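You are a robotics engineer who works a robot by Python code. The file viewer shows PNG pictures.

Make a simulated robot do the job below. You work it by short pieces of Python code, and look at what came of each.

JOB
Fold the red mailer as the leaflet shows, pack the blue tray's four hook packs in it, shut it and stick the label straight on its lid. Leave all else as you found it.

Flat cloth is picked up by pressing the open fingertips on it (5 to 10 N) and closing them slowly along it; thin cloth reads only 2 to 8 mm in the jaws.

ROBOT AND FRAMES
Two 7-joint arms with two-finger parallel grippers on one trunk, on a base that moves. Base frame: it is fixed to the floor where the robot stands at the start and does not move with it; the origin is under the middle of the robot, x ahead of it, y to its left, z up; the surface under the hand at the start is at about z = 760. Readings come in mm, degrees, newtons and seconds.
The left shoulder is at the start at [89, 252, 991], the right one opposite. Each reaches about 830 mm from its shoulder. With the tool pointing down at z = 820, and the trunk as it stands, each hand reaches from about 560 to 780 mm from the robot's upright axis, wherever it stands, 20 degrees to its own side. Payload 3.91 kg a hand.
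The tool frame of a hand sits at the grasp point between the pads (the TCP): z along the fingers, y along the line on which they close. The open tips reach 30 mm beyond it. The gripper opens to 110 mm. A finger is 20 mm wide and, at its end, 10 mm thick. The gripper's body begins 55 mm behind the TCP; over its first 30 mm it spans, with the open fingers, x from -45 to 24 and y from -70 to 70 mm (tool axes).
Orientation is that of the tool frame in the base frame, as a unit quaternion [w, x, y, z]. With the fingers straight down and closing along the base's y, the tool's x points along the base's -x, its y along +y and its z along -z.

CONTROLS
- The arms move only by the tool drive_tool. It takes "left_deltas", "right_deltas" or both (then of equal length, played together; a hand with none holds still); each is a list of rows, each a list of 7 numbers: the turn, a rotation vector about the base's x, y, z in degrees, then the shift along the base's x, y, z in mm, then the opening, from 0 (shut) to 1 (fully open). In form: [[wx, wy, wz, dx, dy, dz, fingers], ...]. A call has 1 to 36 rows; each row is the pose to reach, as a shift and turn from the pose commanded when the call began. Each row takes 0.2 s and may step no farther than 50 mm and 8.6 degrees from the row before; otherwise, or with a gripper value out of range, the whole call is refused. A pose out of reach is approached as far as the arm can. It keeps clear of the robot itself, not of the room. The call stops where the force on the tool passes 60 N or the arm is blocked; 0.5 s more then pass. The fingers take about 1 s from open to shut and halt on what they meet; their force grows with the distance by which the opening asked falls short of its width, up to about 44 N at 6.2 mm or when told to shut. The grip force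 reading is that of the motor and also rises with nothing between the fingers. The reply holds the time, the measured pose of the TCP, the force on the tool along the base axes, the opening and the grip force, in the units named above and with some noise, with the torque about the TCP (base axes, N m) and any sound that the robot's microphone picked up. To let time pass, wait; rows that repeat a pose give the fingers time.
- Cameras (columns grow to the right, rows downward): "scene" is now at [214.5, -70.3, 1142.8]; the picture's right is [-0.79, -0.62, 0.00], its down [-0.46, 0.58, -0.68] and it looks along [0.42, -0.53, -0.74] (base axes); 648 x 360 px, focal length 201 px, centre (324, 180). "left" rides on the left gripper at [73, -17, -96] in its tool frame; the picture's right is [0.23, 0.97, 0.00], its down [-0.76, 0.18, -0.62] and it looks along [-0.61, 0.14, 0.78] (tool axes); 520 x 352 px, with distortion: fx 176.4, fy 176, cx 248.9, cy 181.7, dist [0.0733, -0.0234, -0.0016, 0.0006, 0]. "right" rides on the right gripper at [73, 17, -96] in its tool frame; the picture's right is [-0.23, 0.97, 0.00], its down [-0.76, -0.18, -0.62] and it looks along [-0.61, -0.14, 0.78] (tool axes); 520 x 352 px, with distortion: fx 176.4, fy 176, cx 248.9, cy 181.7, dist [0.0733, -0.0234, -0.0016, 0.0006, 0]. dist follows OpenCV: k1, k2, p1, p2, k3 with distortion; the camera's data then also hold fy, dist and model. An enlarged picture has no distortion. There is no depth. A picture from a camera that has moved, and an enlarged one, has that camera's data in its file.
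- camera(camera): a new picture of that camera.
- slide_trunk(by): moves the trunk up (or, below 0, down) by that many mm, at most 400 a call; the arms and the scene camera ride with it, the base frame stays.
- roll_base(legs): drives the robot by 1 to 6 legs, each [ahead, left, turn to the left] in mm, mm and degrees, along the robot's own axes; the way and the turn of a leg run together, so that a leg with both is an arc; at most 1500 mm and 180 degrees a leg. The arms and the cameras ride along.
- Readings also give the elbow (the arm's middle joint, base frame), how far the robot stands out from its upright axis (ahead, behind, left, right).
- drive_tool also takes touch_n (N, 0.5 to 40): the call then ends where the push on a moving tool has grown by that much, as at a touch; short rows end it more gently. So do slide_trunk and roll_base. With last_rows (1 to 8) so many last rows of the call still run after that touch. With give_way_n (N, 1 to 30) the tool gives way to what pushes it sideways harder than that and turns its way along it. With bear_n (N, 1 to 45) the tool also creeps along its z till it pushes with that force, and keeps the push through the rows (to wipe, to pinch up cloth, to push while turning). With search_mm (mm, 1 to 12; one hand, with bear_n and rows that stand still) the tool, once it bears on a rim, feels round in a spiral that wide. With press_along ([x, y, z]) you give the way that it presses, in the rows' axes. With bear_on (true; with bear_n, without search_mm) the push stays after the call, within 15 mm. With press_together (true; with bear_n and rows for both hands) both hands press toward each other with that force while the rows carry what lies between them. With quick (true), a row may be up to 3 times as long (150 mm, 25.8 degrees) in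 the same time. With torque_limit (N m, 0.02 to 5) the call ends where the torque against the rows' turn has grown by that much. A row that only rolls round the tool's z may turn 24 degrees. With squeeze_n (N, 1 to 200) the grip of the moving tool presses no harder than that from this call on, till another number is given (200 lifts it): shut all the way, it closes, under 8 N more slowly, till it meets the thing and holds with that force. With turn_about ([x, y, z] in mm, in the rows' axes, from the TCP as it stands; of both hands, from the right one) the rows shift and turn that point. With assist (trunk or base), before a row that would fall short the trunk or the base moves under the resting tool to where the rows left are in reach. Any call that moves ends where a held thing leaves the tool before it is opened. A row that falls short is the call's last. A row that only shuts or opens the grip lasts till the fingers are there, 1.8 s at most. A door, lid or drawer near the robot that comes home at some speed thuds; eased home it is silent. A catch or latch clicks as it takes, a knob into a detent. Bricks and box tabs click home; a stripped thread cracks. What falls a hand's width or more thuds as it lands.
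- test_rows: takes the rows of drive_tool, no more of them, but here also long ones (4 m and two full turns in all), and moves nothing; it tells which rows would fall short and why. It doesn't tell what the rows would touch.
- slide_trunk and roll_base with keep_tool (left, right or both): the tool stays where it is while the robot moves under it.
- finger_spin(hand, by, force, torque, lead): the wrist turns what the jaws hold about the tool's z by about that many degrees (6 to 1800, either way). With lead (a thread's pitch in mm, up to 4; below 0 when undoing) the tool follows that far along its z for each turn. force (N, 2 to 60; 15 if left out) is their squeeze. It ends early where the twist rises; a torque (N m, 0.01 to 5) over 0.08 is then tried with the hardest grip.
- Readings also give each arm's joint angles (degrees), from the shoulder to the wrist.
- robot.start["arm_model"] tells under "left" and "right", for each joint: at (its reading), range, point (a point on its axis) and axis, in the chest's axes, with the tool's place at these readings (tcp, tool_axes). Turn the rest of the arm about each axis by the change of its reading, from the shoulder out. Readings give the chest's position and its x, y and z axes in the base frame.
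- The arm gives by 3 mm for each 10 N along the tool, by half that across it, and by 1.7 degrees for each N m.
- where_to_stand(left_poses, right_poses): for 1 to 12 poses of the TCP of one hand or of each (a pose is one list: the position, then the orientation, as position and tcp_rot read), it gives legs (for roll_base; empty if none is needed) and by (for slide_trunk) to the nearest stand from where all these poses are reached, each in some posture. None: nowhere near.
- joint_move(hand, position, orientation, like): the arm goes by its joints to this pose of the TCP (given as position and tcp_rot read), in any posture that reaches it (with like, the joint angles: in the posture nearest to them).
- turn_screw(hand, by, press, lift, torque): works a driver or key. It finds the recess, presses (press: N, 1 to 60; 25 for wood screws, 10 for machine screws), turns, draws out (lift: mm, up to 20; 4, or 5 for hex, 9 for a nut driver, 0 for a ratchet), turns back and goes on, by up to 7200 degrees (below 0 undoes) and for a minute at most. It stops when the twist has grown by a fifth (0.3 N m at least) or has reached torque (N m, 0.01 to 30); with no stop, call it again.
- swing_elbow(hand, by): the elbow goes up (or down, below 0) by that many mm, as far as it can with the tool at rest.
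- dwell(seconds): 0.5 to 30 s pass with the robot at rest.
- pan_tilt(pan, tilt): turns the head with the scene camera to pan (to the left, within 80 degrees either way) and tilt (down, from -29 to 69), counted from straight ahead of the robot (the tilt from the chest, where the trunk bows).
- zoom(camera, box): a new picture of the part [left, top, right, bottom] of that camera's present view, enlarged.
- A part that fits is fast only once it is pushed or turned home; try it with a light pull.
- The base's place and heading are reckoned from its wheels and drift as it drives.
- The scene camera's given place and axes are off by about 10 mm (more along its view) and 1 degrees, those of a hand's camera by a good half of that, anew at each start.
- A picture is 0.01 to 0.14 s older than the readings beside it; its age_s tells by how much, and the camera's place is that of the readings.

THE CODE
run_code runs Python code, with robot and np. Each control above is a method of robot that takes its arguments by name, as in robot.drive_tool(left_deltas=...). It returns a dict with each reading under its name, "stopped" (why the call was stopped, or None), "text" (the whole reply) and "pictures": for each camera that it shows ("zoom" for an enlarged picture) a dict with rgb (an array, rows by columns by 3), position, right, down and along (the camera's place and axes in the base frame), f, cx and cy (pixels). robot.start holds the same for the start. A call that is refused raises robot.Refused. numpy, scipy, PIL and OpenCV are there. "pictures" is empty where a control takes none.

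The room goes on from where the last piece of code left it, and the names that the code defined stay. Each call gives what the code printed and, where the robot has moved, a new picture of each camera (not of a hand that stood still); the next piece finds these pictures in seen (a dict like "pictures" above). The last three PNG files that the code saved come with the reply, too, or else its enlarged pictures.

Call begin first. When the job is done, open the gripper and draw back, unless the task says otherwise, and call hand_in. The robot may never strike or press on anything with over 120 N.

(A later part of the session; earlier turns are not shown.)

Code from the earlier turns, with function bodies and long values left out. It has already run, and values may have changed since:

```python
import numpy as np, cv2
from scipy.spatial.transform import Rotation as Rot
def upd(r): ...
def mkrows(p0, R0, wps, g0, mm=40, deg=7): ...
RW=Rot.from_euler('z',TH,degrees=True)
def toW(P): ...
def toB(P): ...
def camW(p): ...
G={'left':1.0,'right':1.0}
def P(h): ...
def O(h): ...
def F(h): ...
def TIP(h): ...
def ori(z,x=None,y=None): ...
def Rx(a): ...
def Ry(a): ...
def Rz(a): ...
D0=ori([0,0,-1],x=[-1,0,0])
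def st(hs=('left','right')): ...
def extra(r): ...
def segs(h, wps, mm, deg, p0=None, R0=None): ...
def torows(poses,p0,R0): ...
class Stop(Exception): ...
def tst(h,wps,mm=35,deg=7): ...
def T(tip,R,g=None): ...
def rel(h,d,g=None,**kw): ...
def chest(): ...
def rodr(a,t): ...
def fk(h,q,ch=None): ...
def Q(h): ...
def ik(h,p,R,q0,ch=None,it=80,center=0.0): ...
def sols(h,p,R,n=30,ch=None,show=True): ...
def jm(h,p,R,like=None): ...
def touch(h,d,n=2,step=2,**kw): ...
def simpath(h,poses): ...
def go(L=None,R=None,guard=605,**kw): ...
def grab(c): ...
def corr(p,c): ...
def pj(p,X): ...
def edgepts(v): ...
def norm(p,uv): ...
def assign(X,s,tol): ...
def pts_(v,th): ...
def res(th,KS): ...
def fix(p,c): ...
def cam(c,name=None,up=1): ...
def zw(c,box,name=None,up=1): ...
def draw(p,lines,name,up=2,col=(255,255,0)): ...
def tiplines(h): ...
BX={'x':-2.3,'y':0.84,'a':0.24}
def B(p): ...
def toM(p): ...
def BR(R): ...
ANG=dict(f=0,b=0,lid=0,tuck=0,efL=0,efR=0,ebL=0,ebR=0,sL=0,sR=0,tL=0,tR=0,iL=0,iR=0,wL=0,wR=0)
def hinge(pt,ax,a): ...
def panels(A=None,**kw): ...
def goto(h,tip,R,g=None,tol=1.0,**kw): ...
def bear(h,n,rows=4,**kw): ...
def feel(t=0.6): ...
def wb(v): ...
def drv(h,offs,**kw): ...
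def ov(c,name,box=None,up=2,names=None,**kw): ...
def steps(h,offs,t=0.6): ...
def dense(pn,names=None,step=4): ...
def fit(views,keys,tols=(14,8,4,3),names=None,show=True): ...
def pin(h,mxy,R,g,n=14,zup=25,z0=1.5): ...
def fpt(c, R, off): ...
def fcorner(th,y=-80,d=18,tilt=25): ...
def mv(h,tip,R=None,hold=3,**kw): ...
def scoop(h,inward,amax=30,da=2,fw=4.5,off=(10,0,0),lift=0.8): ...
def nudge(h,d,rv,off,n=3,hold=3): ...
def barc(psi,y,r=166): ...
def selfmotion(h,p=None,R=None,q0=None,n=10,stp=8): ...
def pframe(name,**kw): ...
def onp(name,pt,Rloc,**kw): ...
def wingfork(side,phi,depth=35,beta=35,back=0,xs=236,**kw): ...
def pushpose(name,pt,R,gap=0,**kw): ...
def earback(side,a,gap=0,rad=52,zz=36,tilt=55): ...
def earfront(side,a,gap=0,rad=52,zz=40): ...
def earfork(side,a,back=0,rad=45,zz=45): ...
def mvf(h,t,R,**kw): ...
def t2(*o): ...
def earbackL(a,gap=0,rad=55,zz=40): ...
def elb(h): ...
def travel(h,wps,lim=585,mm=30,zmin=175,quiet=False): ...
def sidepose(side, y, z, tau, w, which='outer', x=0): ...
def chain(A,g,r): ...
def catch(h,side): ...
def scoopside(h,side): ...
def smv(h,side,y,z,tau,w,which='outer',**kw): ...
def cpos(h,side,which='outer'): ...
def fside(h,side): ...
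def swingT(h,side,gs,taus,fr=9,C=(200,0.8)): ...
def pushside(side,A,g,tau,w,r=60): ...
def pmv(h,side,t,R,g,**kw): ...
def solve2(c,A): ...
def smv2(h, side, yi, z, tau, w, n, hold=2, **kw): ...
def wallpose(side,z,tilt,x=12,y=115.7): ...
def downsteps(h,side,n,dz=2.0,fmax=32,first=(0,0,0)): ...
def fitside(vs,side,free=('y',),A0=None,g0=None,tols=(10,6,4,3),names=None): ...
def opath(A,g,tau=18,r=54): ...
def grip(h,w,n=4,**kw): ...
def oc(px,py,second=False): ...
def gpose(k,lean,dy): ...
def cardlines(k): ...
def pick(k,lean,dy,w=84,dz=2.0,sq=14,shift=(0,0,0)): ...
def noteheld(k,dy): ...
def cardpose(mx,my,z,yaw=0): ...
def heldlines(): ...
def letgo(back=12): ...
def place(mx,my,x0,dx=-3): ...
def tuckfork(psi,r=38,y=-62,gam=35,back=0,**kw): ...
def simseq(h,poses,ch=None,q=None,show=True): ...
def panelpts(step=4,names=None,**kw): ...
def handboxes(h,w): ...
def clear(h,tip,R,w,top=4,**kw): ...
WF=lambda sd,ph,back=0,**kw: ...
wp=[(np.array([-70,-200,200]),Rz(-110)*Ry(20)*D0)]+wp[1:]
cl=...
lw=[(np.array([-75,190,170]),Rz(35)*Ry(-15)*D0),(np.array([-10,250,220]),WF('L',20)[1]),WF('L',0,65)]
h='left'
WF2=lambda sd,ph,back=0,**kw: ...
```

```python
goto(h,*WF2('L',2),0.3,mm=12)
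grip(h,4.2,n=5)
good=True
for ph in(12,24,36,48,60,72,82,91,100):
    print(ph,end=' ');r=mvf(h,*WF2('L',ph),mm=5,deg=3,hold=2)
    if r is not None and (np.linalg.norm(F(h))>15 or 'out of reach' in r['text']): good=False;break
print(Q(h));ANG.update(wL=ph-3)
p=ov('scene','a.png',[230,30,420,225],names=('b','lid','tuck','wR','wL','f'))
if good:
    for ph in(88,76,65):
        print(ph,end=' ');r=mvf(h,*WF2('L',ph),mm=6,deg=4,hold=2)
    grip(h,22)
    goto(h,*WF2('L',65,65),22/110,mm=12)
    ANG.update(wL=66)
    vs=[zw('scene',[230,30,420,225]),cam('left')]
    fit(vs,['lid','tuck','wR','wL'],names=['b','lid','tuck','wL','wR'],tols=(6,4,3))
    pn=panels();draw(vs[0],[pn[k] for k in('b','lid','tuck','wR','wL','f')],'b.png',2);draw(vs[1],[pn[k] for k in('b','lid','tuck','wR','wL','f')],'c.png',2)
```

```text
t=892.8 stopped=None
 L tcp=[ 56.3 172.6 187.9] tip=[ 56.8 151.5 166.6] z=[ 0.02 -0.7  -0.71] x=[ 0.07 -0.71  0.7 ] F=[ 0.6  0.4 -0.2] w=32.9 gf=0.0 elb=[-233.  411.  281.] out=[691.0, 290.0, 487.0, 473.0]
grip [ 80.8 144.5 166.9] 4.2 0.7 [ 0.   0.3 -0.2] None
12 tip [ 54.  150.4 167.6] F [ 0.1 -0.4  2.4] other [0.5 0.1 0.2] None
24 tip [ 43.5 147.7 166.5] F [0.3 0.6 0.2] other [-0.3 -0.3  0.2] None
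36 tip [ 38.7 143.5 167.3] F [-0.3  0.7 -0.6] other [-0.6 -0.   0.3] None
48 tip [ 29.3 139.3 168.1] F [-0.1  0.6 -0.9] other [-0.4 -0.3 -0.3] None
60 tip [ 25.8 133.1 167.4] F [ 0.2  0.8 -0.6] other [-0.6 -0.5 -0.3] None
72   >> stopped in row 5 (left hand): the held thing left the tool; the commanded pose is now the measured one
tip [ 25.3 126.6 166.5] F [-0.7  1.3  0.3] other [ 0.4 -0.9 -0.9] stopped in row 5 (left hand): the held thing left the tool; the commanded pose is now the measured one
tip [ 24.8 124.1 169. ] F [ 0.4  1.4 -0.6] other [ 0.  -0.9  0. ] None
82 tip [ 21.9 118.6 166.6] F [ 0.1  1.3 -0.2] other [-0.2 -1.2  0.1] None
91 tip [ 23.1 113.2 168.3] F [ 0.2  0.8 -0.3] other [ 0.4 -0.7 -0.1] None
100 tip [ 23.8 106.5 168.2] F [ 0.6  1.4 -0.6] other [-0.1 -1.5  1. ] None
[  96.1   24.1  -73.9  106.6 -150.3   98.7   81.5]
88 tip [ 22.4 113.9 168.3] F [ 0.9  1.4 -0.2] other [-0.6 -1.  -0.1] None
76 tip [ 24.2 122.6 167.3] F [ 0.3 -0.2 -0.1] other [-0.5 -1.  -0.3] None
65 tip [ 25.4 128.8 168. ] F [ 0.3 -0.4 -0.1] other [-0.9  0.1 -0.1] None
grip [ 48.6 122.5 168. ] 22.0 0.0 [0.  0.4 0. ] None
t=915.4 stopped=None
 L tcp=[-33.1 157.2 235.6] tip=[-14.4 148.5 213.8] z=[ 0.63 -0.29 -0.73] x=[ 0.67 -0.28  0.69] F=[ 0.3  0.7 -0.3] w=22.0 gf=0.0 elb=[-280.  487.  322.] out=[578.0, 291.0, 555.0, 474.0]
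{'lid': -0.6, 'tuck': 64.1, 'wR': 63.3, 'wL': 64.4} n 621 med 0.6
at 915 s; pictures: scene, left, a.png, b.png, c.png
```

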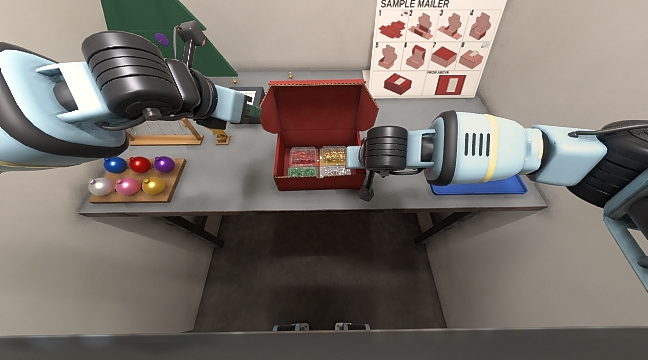

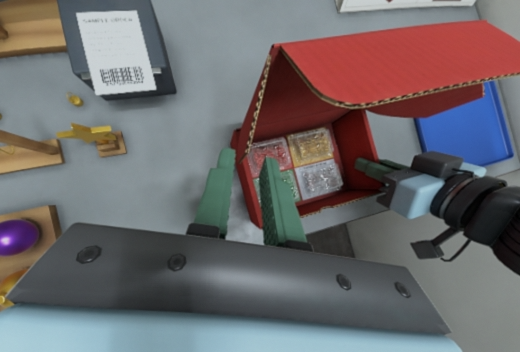

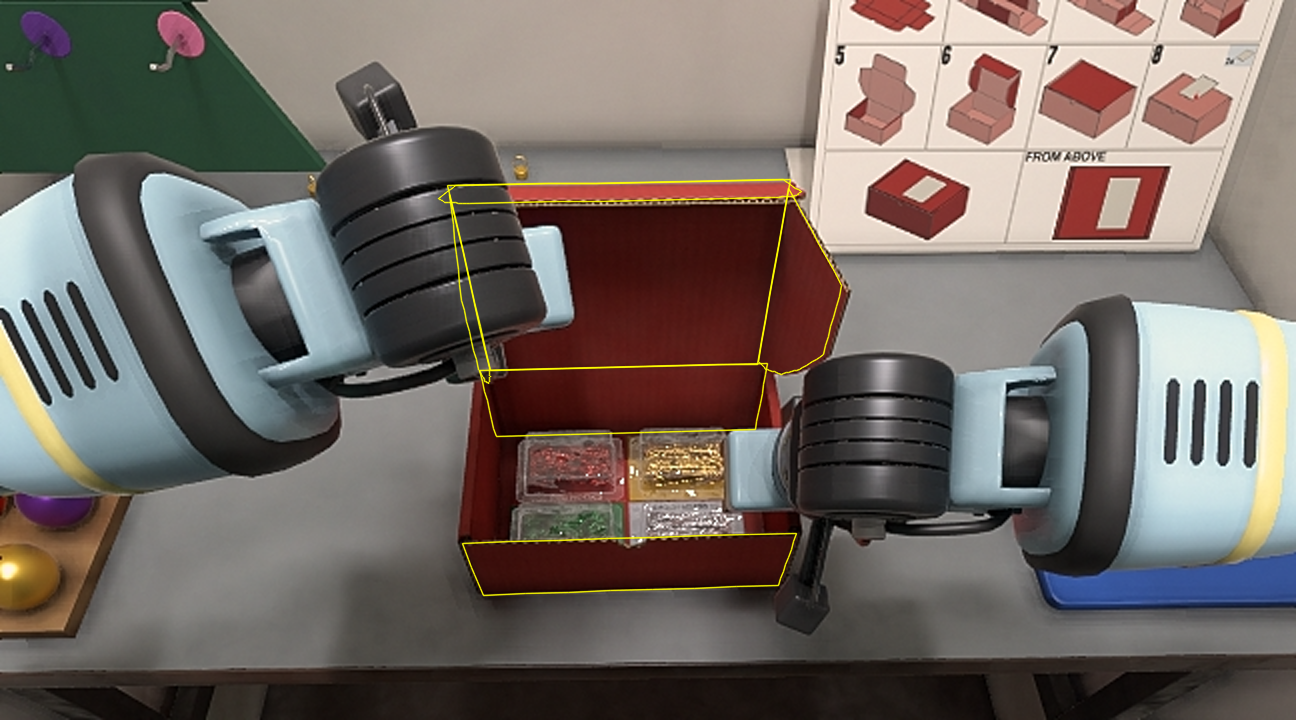

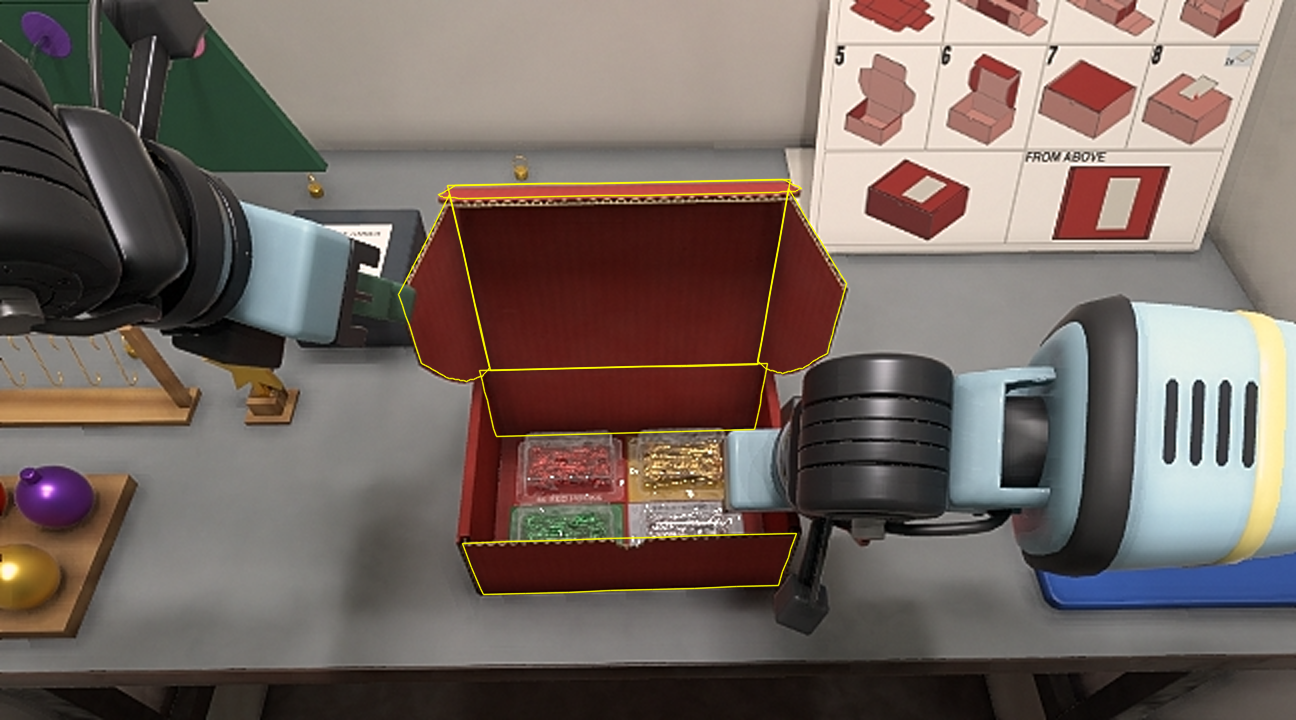

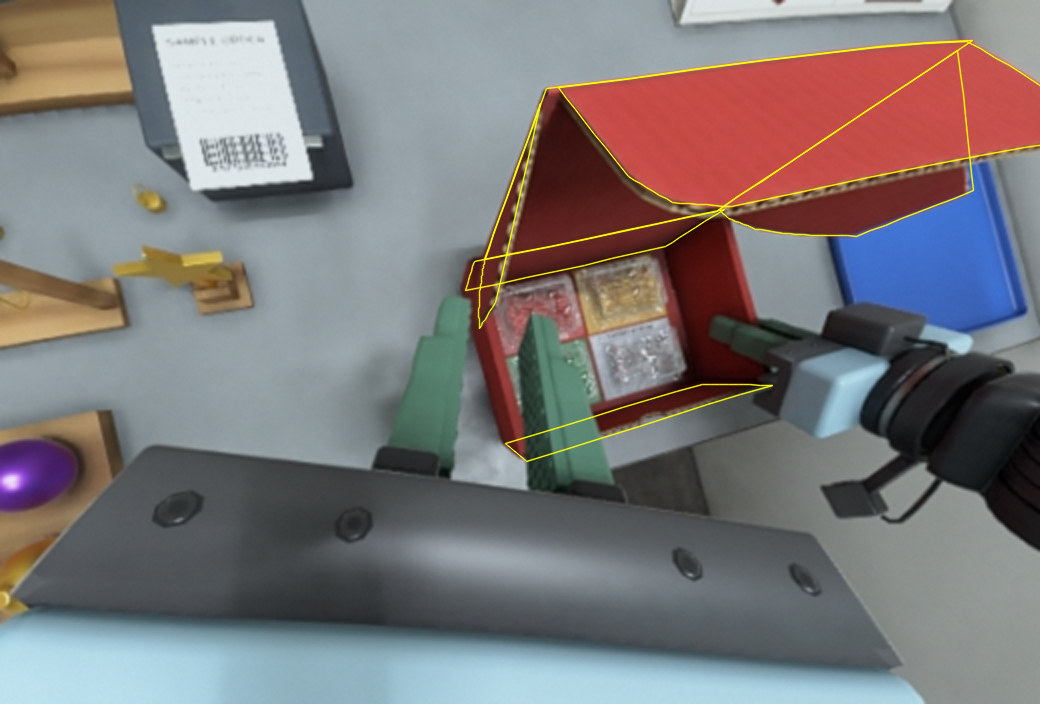

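```python
def wpad(side,phi,th,a=100,d=46,beta=32,delta=50,w=56,kf=0.6,out=0,lid0=None):
    s=1 if side=='L' else -1;b=np.radians(beta);dl=np.radians(delta)
    u=np.array([np.sin(b),0,np.cos(b)]);z=-np.cos(dl)*u-s*np.sin(dl)*np.array([0,1,0]);n=s*np.cos(dl)*np.array([0,1,0])-np.sin(dl)*u
    Rl=ori(z,x=[np.cos(b),0,-np.sin(b)]);_,Rp=pframe('lid',lid=th*kf)
    c,_=onp('w'+side,[158+a,s*(107+d),-1.2-out],Rl,**{'w'+side:phi},lid=th)
    return c-Rp.apply(n)*w/2,Rp*Rl
seq=[(64,0,12),(64,0,0),(80,0,0),(94,0,0),(94,15,0),(94,30,0),(94,42,0),(88,42,0),(88,42,25)]
for hh,sd in(('left','L'),('right','R')):
    print(hh);simseq(hh,[((ph,th,o),wpad(sd,ph,th,out=o)) for ph,th,o in seq])
for ph,th,o in seq: print(ph,th,o,clear('left',*wpad('L',ph,th,out=o),56,top=5,wL=ph,lid=th))
```

```text
left
  (64, 0, 12) q [  87.   56.  -72.  111. -104.   20.   23.] m 23 e 0 out 589 elb [-328.  517.  282.] wr [-116.  292.  270.]
  (64, 0, 0) q [  87.   55.  -71.  112. -109.   21.   28.] m 32 e 0 out 585 elb [-325.  513.  277.] wr [-121.  281.  270.]
  (80, 0, 0) q [  86.   54.  -70.  113. -115.   23.   33.] m 31 e 0 out 580 elb [-321.  508.  270.] wr [-125.  269.  270.]
  (94, 0, 0) q [  85.   52.  -69.  113. -118.   24.   36.] m 31 e 0 out 573 elb [-316.  501.  264.] wr [-126.  258.  270.]
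  (94, 15, 0) q [  73.   53.  -63.  119. -139.   20.   42.] m 25 e 0 out 577 elb [-346.  505.  231.] wr [-163.  257.  233.]
  (94, 30, 0) q [  58.   51.  -55.  120. -156.   15.   42.] m 8 e 0 out 576 elb [-381.  500.  190.] wr [-192.  256.  188.]
  (94, 42, 0) q [  48.   48.  -49.  118. -164.    8.   36.] m 0 e 0 out 567 elb [-410.  488.  159.] wr [-207.  256.  149.]
  (88, 42, 0) q [  48.   49.  -49.  118. -163.    8.   36.] m 1 e 0 out 563 elb [-412.  491.  161.] wr [-207.  260.  149.]
  (88, 42, 25) q [  47.   53.  -49.  118. -161.    4.   37.] m 3 e 0 out 580 elb [-419.  508.  178.] wr [-207.  285.  149.]
right
  (64, 0, 12) q [ 82.  53. -63. 107. -93.  26.   8.] m 31 e 0 out 570 elb [-325. -498.  259.] wr [-101. -287.  270.]
  (64, 0, 0) q [ 82.  52. -64. 109. -97.  26.  13.] m 35 e 0 out 568 elb [-323. -496.  258.] wr [-106. -276.  270.]
  (80, 0, 0) q [  82.   51.  -64.  110. -102.   26.   18.] m 34 e 0 out 564 elb [-319. -492.  255.] wr [-111. -264.  270.]
  (94, 0, 0) q [  82.   50.  -64.  110. -106.   26.   22.] m 34 e 0 out 558 elb [-314. -486.  252.] wr [-112. -253.  270.]
  (94, 15, 0) q [  73.   52.  -62.  116. -123.   19.   26.] m 28 e 0 out 567 elb [-342. -495.  229.] wr [-149. -254.  233.]
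  (94, 30, 0) q [  61.   52.  -57.  117. -137.   12.   25.] m 27 e 0 out 567 elb [-373. -493.  197.] wr [-178. -255.  188.]
  (94, 42, 0) q [  53.   50.  -54.  116. -145.    4.   21.] m 19 e 0 out 562 elb [-396. -487.  173.] wr [-193. -255.  149.]
  (88, 42, 0) q [  53.   51.  -54.  115. -145.    4.   21.] m 19 e 0 out 562 elb [-397. -490.  177.] wr [-193. -260.  149.]
  (88, 42, 25) q [  55.   55.  -57.  115. -143.   -1.   22.] m 21 e 0 out 580 elb [-399. -508.  199.] wr [-192. -285.  149.]
64 0 12 [(9.9, 'f-', 'wL'), (23.7, 'F-', 'wL'), (27.0, 'f+', 'wL'), (28.3, 'F+', 'wL'), (43.0, 'f-', 'lid')]
64 0 0 [(-1.2, 'f-', 'wL'), (12.6, 'F-', 'wL'), (37.4, 'f+', 'wL'), (37.5, 'F+', 'wL'), (39.0, 'f-', 'lid')]
80 0 0 [(-0.2, 'f-', 'wL'), (19.0, 'F-', 'wL'), (32.2, 'f+', 'wL'), (33.0, 'F+', 'wL'), (35.7, 'f-', 'lid')]
94 0 0 [(0.2, 'f-', 'wL'), (23.7, 'F-', 'wL'), (28.5, 'f+', 'wL'), (30.7, 'F+', 'wL'), (33.4, 'f-', 'lid')]
94 15 0 [(-0.1, 'f-', 'wL'), (23.6, 'F-', 'wL'), (28.1, 'f+', 'wL'), (30.1, 'F+', 'wL'), (33.0, 'f-', 'lid')]
94 30 0 [(-0.3, 'f-', 'wL'), (23.4, 'F-', 'wL'), (27.9, 'f+', 'wL'), (29.9, 'F+', 'wL'), (32.7, 'f-', 'lid')]
94 42 0 [(-0.3, 'f-', 'wL'), (23.3, 'F-', 'wL'), (27.6, 'F+', 'tuck'), (28.0, 'f+', 'wL'), (30.0, 'F+', 'wL')]
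88 42 0 [(0.2, 'f-', 'wL'), (22.3, 'F-', 'wL'), (27.9, 'F+', 'tuck'), (29.5, 'f+', 'wL'), (30.8, 'F+', 'wL')]
88 42 25 [(13.0, 'f+', 'wL'), (24.9, 'f-', 'wL'), (30.2, 'F+', 'wL'), (32.6, 'F+', 'tuck'), (35.2, 'f+', 'tuck')]
at 915 s; pictures: none, as the robot has not moved
```

```python
WP=lambda sd,ph,th,**k:wpad(sd,ph,th,beta=34,kf=0.45,**k)
print(clear('left',*WP('L',94,42),56,top=5,wL=94,lid=42))
def pathclear(h,poses,w,**kw): return [min(clear(h,p+R.apply([0,0,30]),R,w,top=1,step=8,**kw))for p,R,g in segs(h,[T(t,R) for t,R in poses],30,12)]
t,R=WP('L',64,0,out=12);lw=[(t-55*R.apply([0,0,1]),R),(t,R)]
print(pathclear('left',lw,56));simseq('left',list(enumerate(lw))+[((94,th),WP('L',94,th)) for th in(0,20,42)])
t,R=WP('R',64,0,out=12);rw=[wallpose('R',104,30,x=-45,y=114.5),(np.array([-80,-180,150]),Rz(-35)*Ry(-20)*D0),(np.array([-50,-190,190]),Rz(-110)*Ry(20)*D0),(t-55*R.apply([0,0,1]),R),(t,R)]
print(pathclear('right',rw,56));simseq('right',list(enumerate(rw))+[((94,th),WP('R',94,th)) for th in(0,20,42)])
```

```text
[(0.3, 'f-', 'wL'), (16.7, 'F+', 'tuck'), (22.8, 'f+', 'tuck'), (23.0, 'F-', 'wL'), (28.5, 'f+', 'wL')]
[(32.1, 'f+', 'wL'), (36.0, 'f+', 'wL'), (43.0, 'f-', 'wL'), (22.6, 'f-', 'wL'), (10.6, 'f-', 'wL')]
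  0 q [ 87.  65. -68. 117. -91.  22.  15.] m 22 e 0 out 618 elb [-366.  546.  303.] wr [-143.  334.  295.]
  1 q [  87.   56.  -70.  110. -101.   22.   22.] m 29 e 0 out 609 elb [-326.  515.  281.] wr [-113.  292.  275.]
  (94, 0) q [  86.   52.  -69.  113. -115.   25.   36.] m 31 e 0 out 580 elb [-314.  500.  268.] wr [-123.  258.  275.]
  (94, 20) q [  72.   54.  -64.  120. -139.   21.   43.] m 24 e 0 out 579 elb [-348.  507.  232.] wr [-168.  257.  232.]
  (94, 42) q [  55.   51.  -55.  120. -159.   14.   43.] m 5 e 0 out 577 elb [-391.  499.  183.] wr [-202.  256.  172.]
[(23.0, 'f-', 'sR'), (28.8, 'f-', 'sR'), (30.8, 'f+', 'iR'), (41.4, 'f+', 'iR'), (45.8, 'body', 'tuck'), (52.8, 'palm', 'wR'), (52.7, 'F+', 'wR'), (51.7, 'F+', 'wR'), (48.2, 'F+', 'wR'), (47.2, 'F+', 'wR'), (51.9, 'f+', 'wR'), (56.4, 'f+', 'wR'), (62.6, 'f+', 'wR'), (57.8, 'f+', 'wR'), (53.2, 'f+', 'wR'), (49.3, 'f+', 'wR'), (46.0, 'f+', 'wR'), (43.6, 'f+', 'wR'), (41.8, 'f+', 'wR'), (21.4, 'f+', 'wR'), (9.8, 'f+', 'wR')]
  0 q [ 108.   35.  -95.  119. -131.   82.  -93.] m 25 e 0 out 487 elb [-228. -415.  329.] wr [-172. -114.  294.]
  1 q [ 111.   38.  -86.  116. -113.  100.  -69.] m 15 e 0 out 503 elb [-235. -431.  348.] wr [-142. -137.  357.]
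  2 q [102.  49. -67. 105. -91.  85. -17.] m 16 e 0 out 553 elb [-280. -481.  326.] wr [ -76. -261.  397.]
  3 q [ 76.  60. -54. 113. -85.  31.   4.] m 31 e 0 out 598 elb [-362. -526.  269.] wr [-125. -330.  295.]
  4 q [ 79.  51. -58. 107. -93.  30.   9.] m 33 e 0 out 588 elb [-326. -493.  248.] wr [ -98. -287.  275.]
  (94, 0) q [  79.   49.  -60.  110. -105.   30.   20.] m 34 e 0 out 559 elb [-315. -481.  242.] wr [-109. -253.  275.]
  (94, 20) q [  70.   52.  -58.  117. -121.   21.   24.] m 27 e 0 out 565 elb [-349. -493.  220.] wr [-154. -254.  232.]
  (94, 42) q [  56.   51.  -55.  117. -137.   11.   22.] m 27 e 0 out 566 elb [-386. -492.  186.] wr [-188. -255.  172.]
at 915 s; pictures: none, as the robot has not moved
```

```python
t,R=WP('L',64,0,out=12);lw=[(t-28*R.apply([0,0,1]),R),(t,R)]
print(min(pathclear('left',lw,56)[:-1]))
travel('left',[T(t,R,56/110) for t,R in lw],lim=600,mm=15)
grip('right',29,n=4)
goto('right',*rw[0],0.27,mm=15)
t,R=WP('R',64,0,out=12);rw=rw[1:3]+[(t-30*R.apply([0,0,1]),R),(t,R)]
print(min(pathclear('right',rw,56)[:-1]))
travel('right',[T(t,R,56/110) for t,R in rw],lim=592,mm=22)
vs=[zw('scene',[230,30,420,225]),cam('left'),cam('right')]
fit(vs,['x','y','a','b','lid','tuck','wR','wL'],names=['f','b','lid','tuck','wL','wR'],tols=(5,4,3))
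pn=panels()
for v,n in zip(vs,'abc'): draw(v,[pn[k] for k in('b','lid','tuck','wR','wL','f','sL','sR')],n+'.png',2)
```

```text
(22.9, 'f-', 'wL')
t=919.0 stopped=None
 L tcp=[-10.6 150.  205.3] tip=[  5.9 127.4 194.4] z=[ 0.55 -0.75 -0.36] x=[0.57 0.02 0.82] F=[ 0.5 -0.1 -0.3] w=55.9 gf=0.0 elb=[-338.  502.  230.] out=[612.0, 291.0, 577.0, 474.0]
grip [ -20.5 -115.5   49.7] 28.9 0.0 [-0.   0.1  0. ] None
t=921.4 stopped=None
 R tcp=[ -76.8 -111.5  130.5] tip=[ -61.8 -111.   104.5] z=[ 0.5   0.02 -0.87] x=[-0.87 -0.02 -0.5 ] F=[-0.5  0.2  0. ] w=28.9 gf=0.1 elb=[-227. -416.  329.] out=[612.0, 291.0, 577.0, 483.0]
(23.0, 'f+', 'wR')
t=930.6 stopped=None
 R tcp=[  -0.5 -140.   205.6] tip=[  14.5 -116.5  194.5] z=[ 0.5   0.78 -0.37] x=[0.58 0.02 0.81] F=[ 0.1 -0.1 -1.2] w=55.9 gf=0.1 elb=[-326. -490.  242.] out=[623.0, 291.0, 577.0, 573.0]
{'x': -18.9, 'y': 5.5, 'a': 1.6, 'b': 86.6, 'lid': 3.4, 'tuck': 60.5, 'wR': 63.8, 'wL': 64.9} n 1192 med 0.83
at 931 s; pictures: scene, right, left, a.png, b.png, c.png
```

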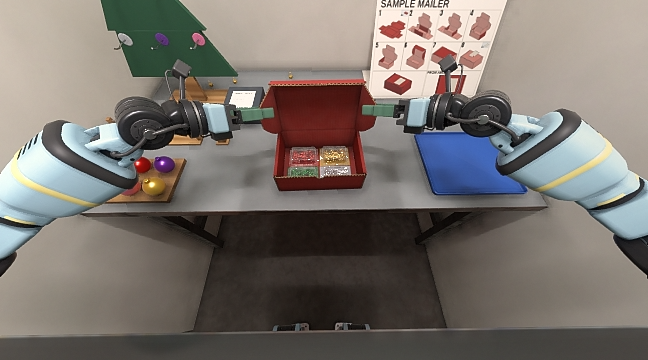

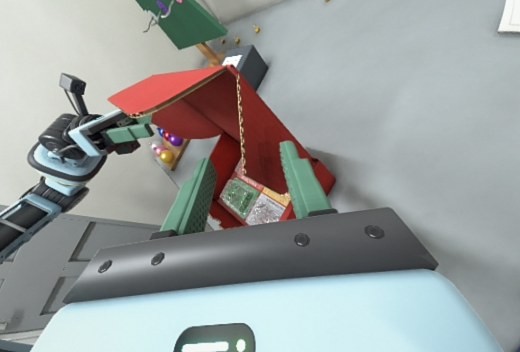

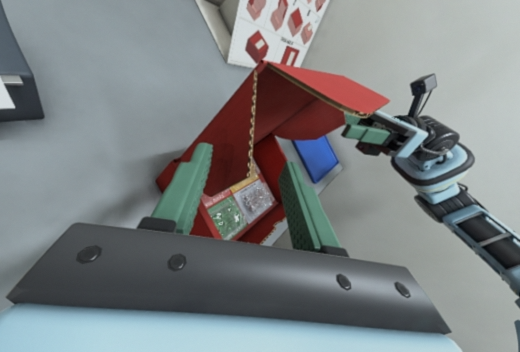

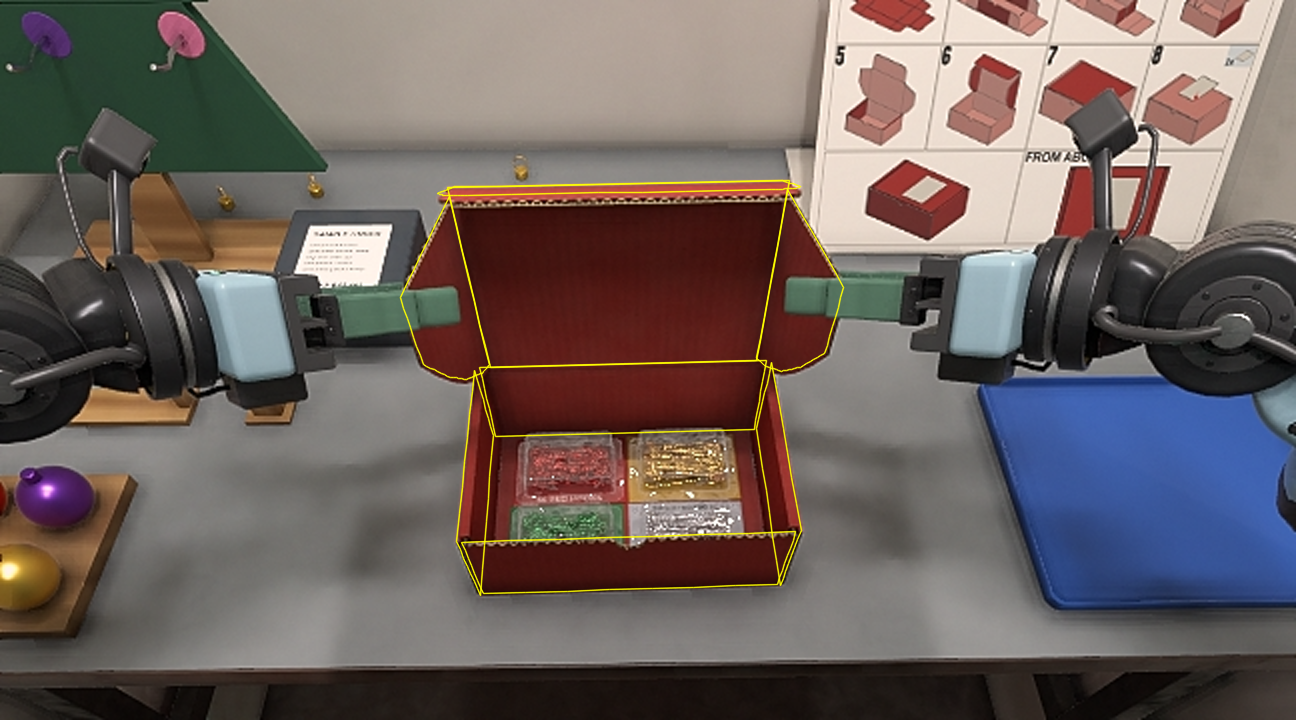

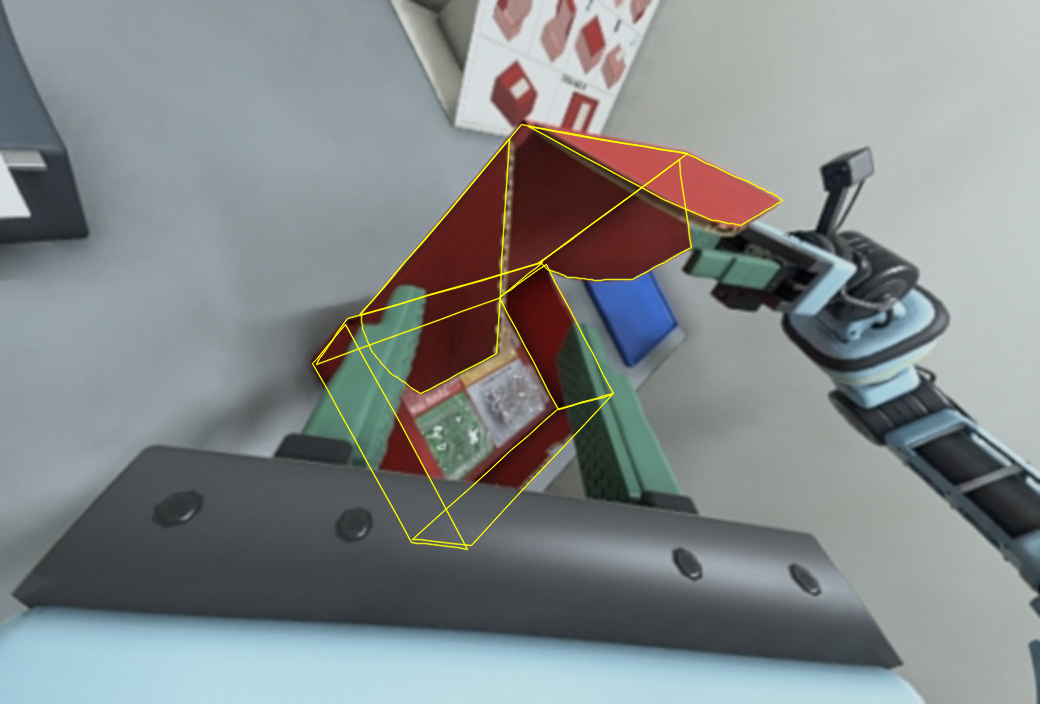

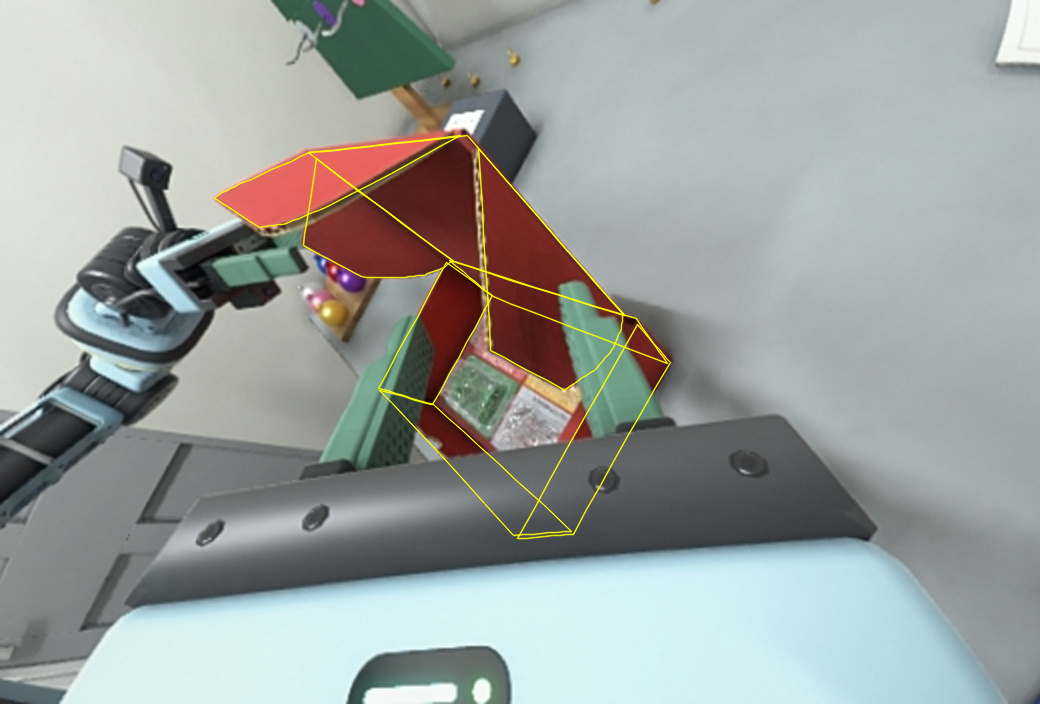

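```python
BX.update(x=-19.6,y=5.3,a=1.55);ANG.update(b=88.5,lid=0.5,tuck=63)
def both(L=None,R=None,mm=5,deg=3,hold=2,**kw):
    for tries in range(4):
        tg={k:v for k,v in(('left',L),('right',R)) if v is not None}
        n=max(len(segs(k,[T(*v)],mm,deg)) for k,v in tg.items());a={}
        for k,v in tg.items():
            p1,R1,g=T(*v);p0,R0=P(k),O(k);dv=(R1*R0.inv()).as_rotvec();g=G[k] if g is None else g
            ps=[(p0+(p1-p0)*i/n,Rot.from_rotvec(dv*i/n)*R0,G[k]+(g-G[k])*i/n) for i in range(1,n+1)];ps+=[ps[-1]]*hold
            a[k+'_deltas']=torows(ps,p0,R0);G[k]=g
        r=upd(robot.drive_tool(**a,**kw));extra(r)
        if not(r['stopped'] and 'held thing' in r['stopped']): break
    fm=lambda k:Rz(-BX['a']).apply(RW.inv().apply(r.get(k+'_mean force',r[k+'_force'])))
    print('L',toM(TIP('left')),fm('left'),'R',toM(TIP('right')),fm('right'),r['stopped'],r['stands out'][2:])
    if r['stopped'] and 'touch_n' not in kw: raise Stop(r['stopped'])
    return max(np.linalg.norm(fm('left')),np.linalg.norm(fm('right')))
for ph in(64,74,84,95):
    print(ph,end=' ');f=both(WP('L',ph,0.5),WP('R',ph,0.5))
    if f>12: break
ANG.update(wL=ph,wR=ph)
def look(keys,names=('f','b','lid','tuck','wL','wR'),tols=(6,4,3),box=[230,30,420,225],show=('b','lid','tuck','wR','wL','f')):
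    vs=[zw('scene',box),cam('left'),cam('right')]
    if keys: fit(vs,keys,names=list(names),tols=tols)
    pn=panels()
    for v,n in zip(vs,'abc'): draw(v,[pn[k] for k in show],n+'.png',2)
    return vs
vs=look(['x','y','a','lid','wR','wL'])
```

```text
64 L [ 24.6 109.2 193.3] [0.3 0.3 0. ] R [  24.8 -108.7  193. ] [ 0.1 -0.3  0.2] None [571.0, 570.0]
74 L [ 23.1 101.6 191.9] [-0.2  0.8  0.2] R [  19.9 -102.9  192. ] [ 0.5 -0.4  0. ] None [567.0, 568.0]
84 L [ 18.5  94.2 194.1] [0.1 0.9 0.2] R [ 20.2 -95.2 193.1] [-0.5 -1.1 -0.3] None [563.0, 564.0]
95 L [ 19.4  88.4 192. ] [-0.7  1.7  0.6] R [ 19.1 -86.6 193.5] [ 0.6 -2.2 -0.2] None [558.0, 559.0]
{'x': -19.2, 'y': 4.0, 'a': 1.4, 'lid': 1.2, 'wR': 97.7, 'wL': 91.1} n 1415 med 0.55
at 935 s; pictures: scene, right, left, a.png, b.png, c.png
```

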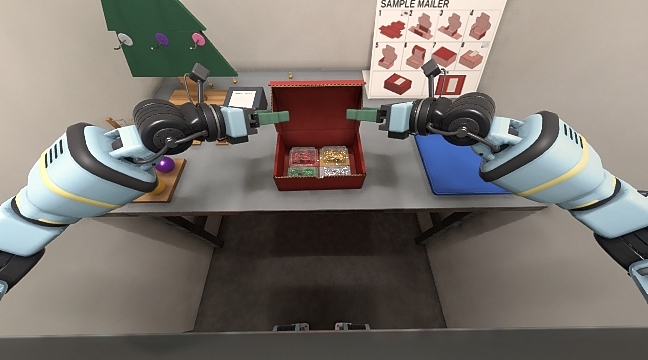

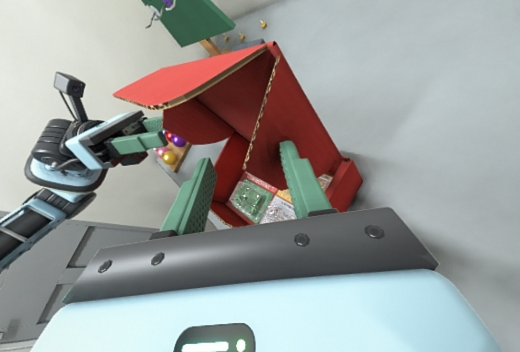

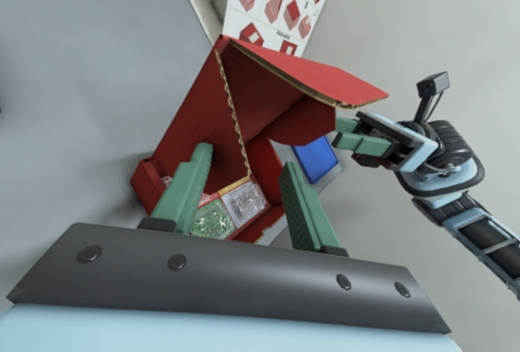

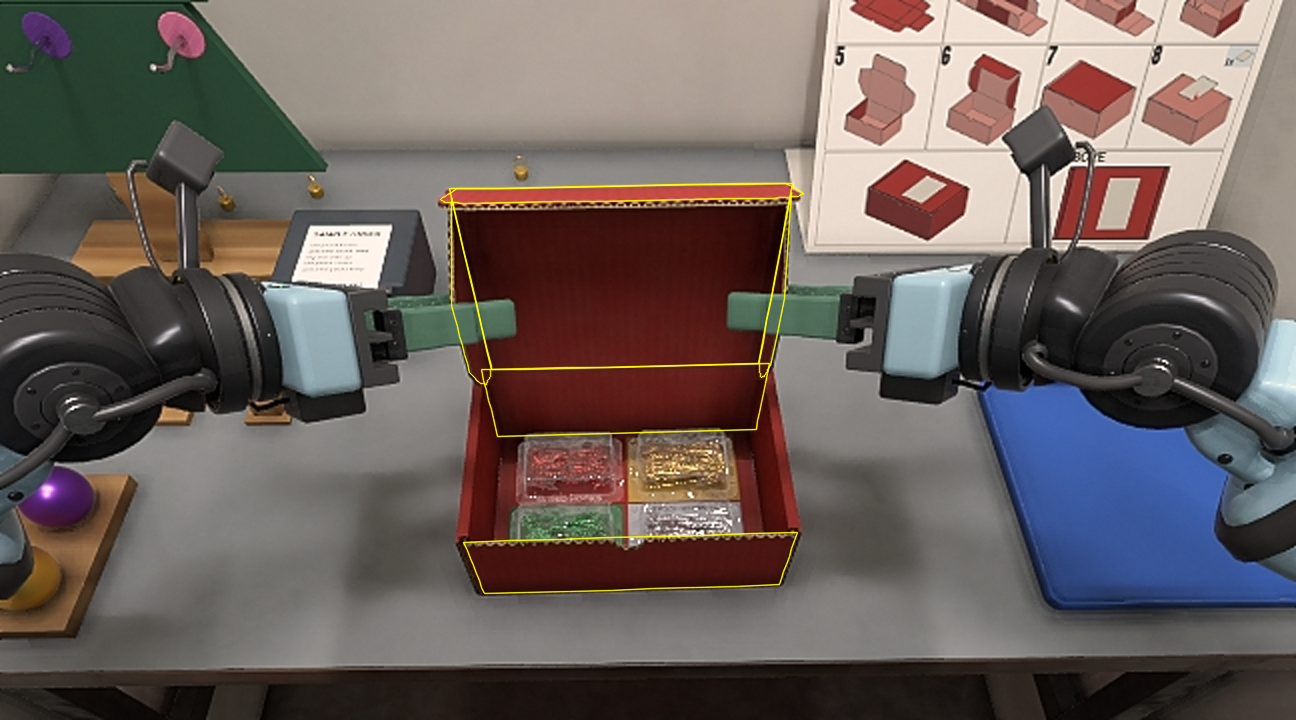

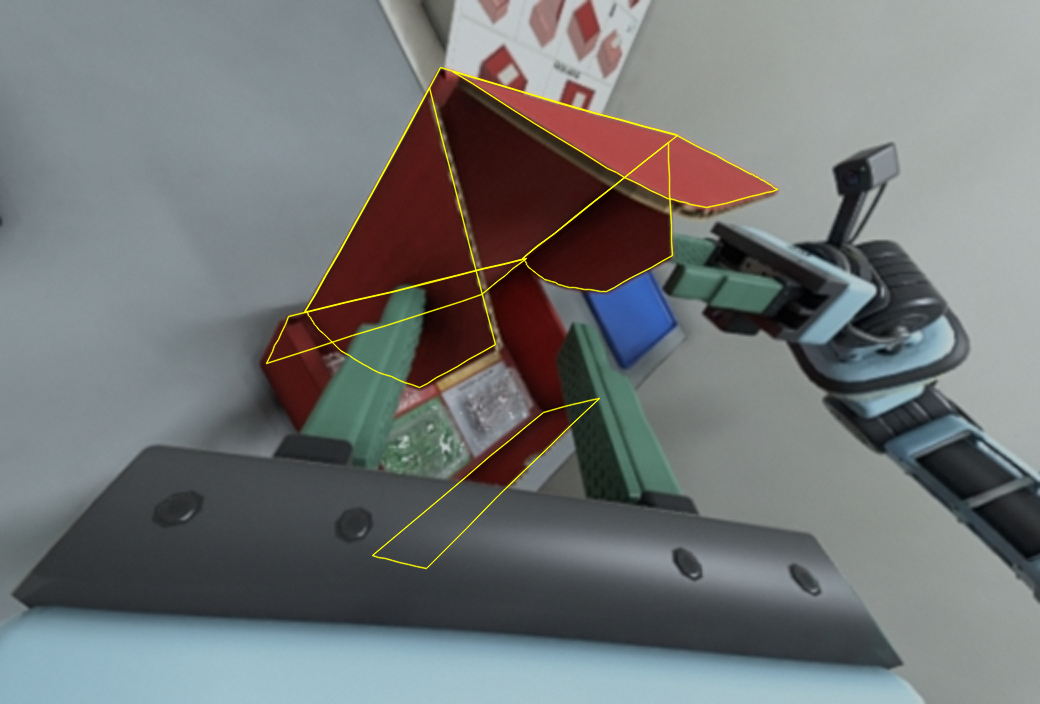

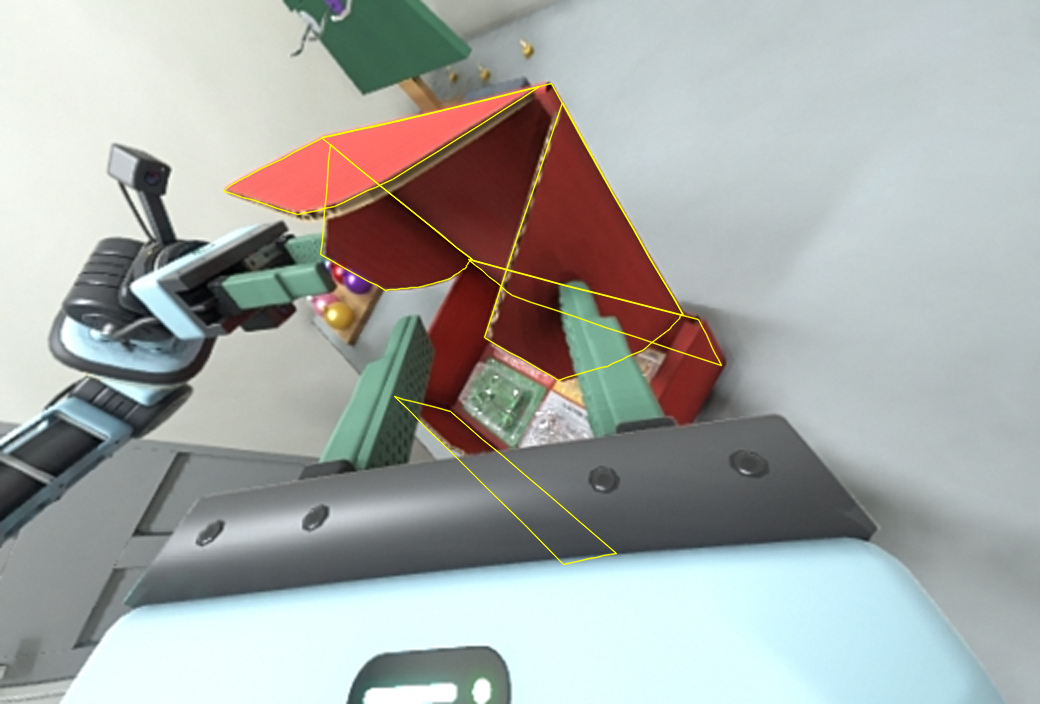

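```python
BX.update(x=-19.6,y=5.3,a=1.55)
def dn(p,dz): return (p[0]+[0,0,-dz],p[1])
for th in(6,12,18,24):
    print(th,end=' ');f=both(dn(WP('L',96,th),0.7),dn(WP('R',96,th),0.7),mm=3)
    if f>10: break
ANG.update(wL=95,wR=95,lid=th)
B0=dict(BX);vs=look(['x','y','a','b','lid'],tols=(8,5,3));B1=dict(BX);BX.update(B0)
```

```text
6 L [  8.1  86.4 187.4] [-0.1  1.3  0.6] R [ 10.  -85.3 185.5] [ 0.3 -1.5  0.3] None [562.0, 562.0]
12 L [  0.2  84.7 179. ] [0.3 1.6 1. ] R [ -0.8 -84.6 178.8] [ 0.2 -1.4  0.6] None [563.0, 565.0]
18 L [-10.7  86.2 173.2] [0.1 1.1 0.5] R [ -9.4 -86.4 172.5] [ 0.3 -1.   0.1] None [565.0, 569.0]
24 L [-17.9  83.1 161.3] [0.7 1.1 0.6] R [-21.  -83.5 163.9] [ 0.1 -0.9  0.1] None [562.0, 569.0]
{'x': -25.7, 'y': 3.2, 'a': 1.6, 'b': 81.7, 'lid': 31.0} n 653 med 1.54
at 941 s; pictures: scene, right, left, a.png, b.png, c.png
```

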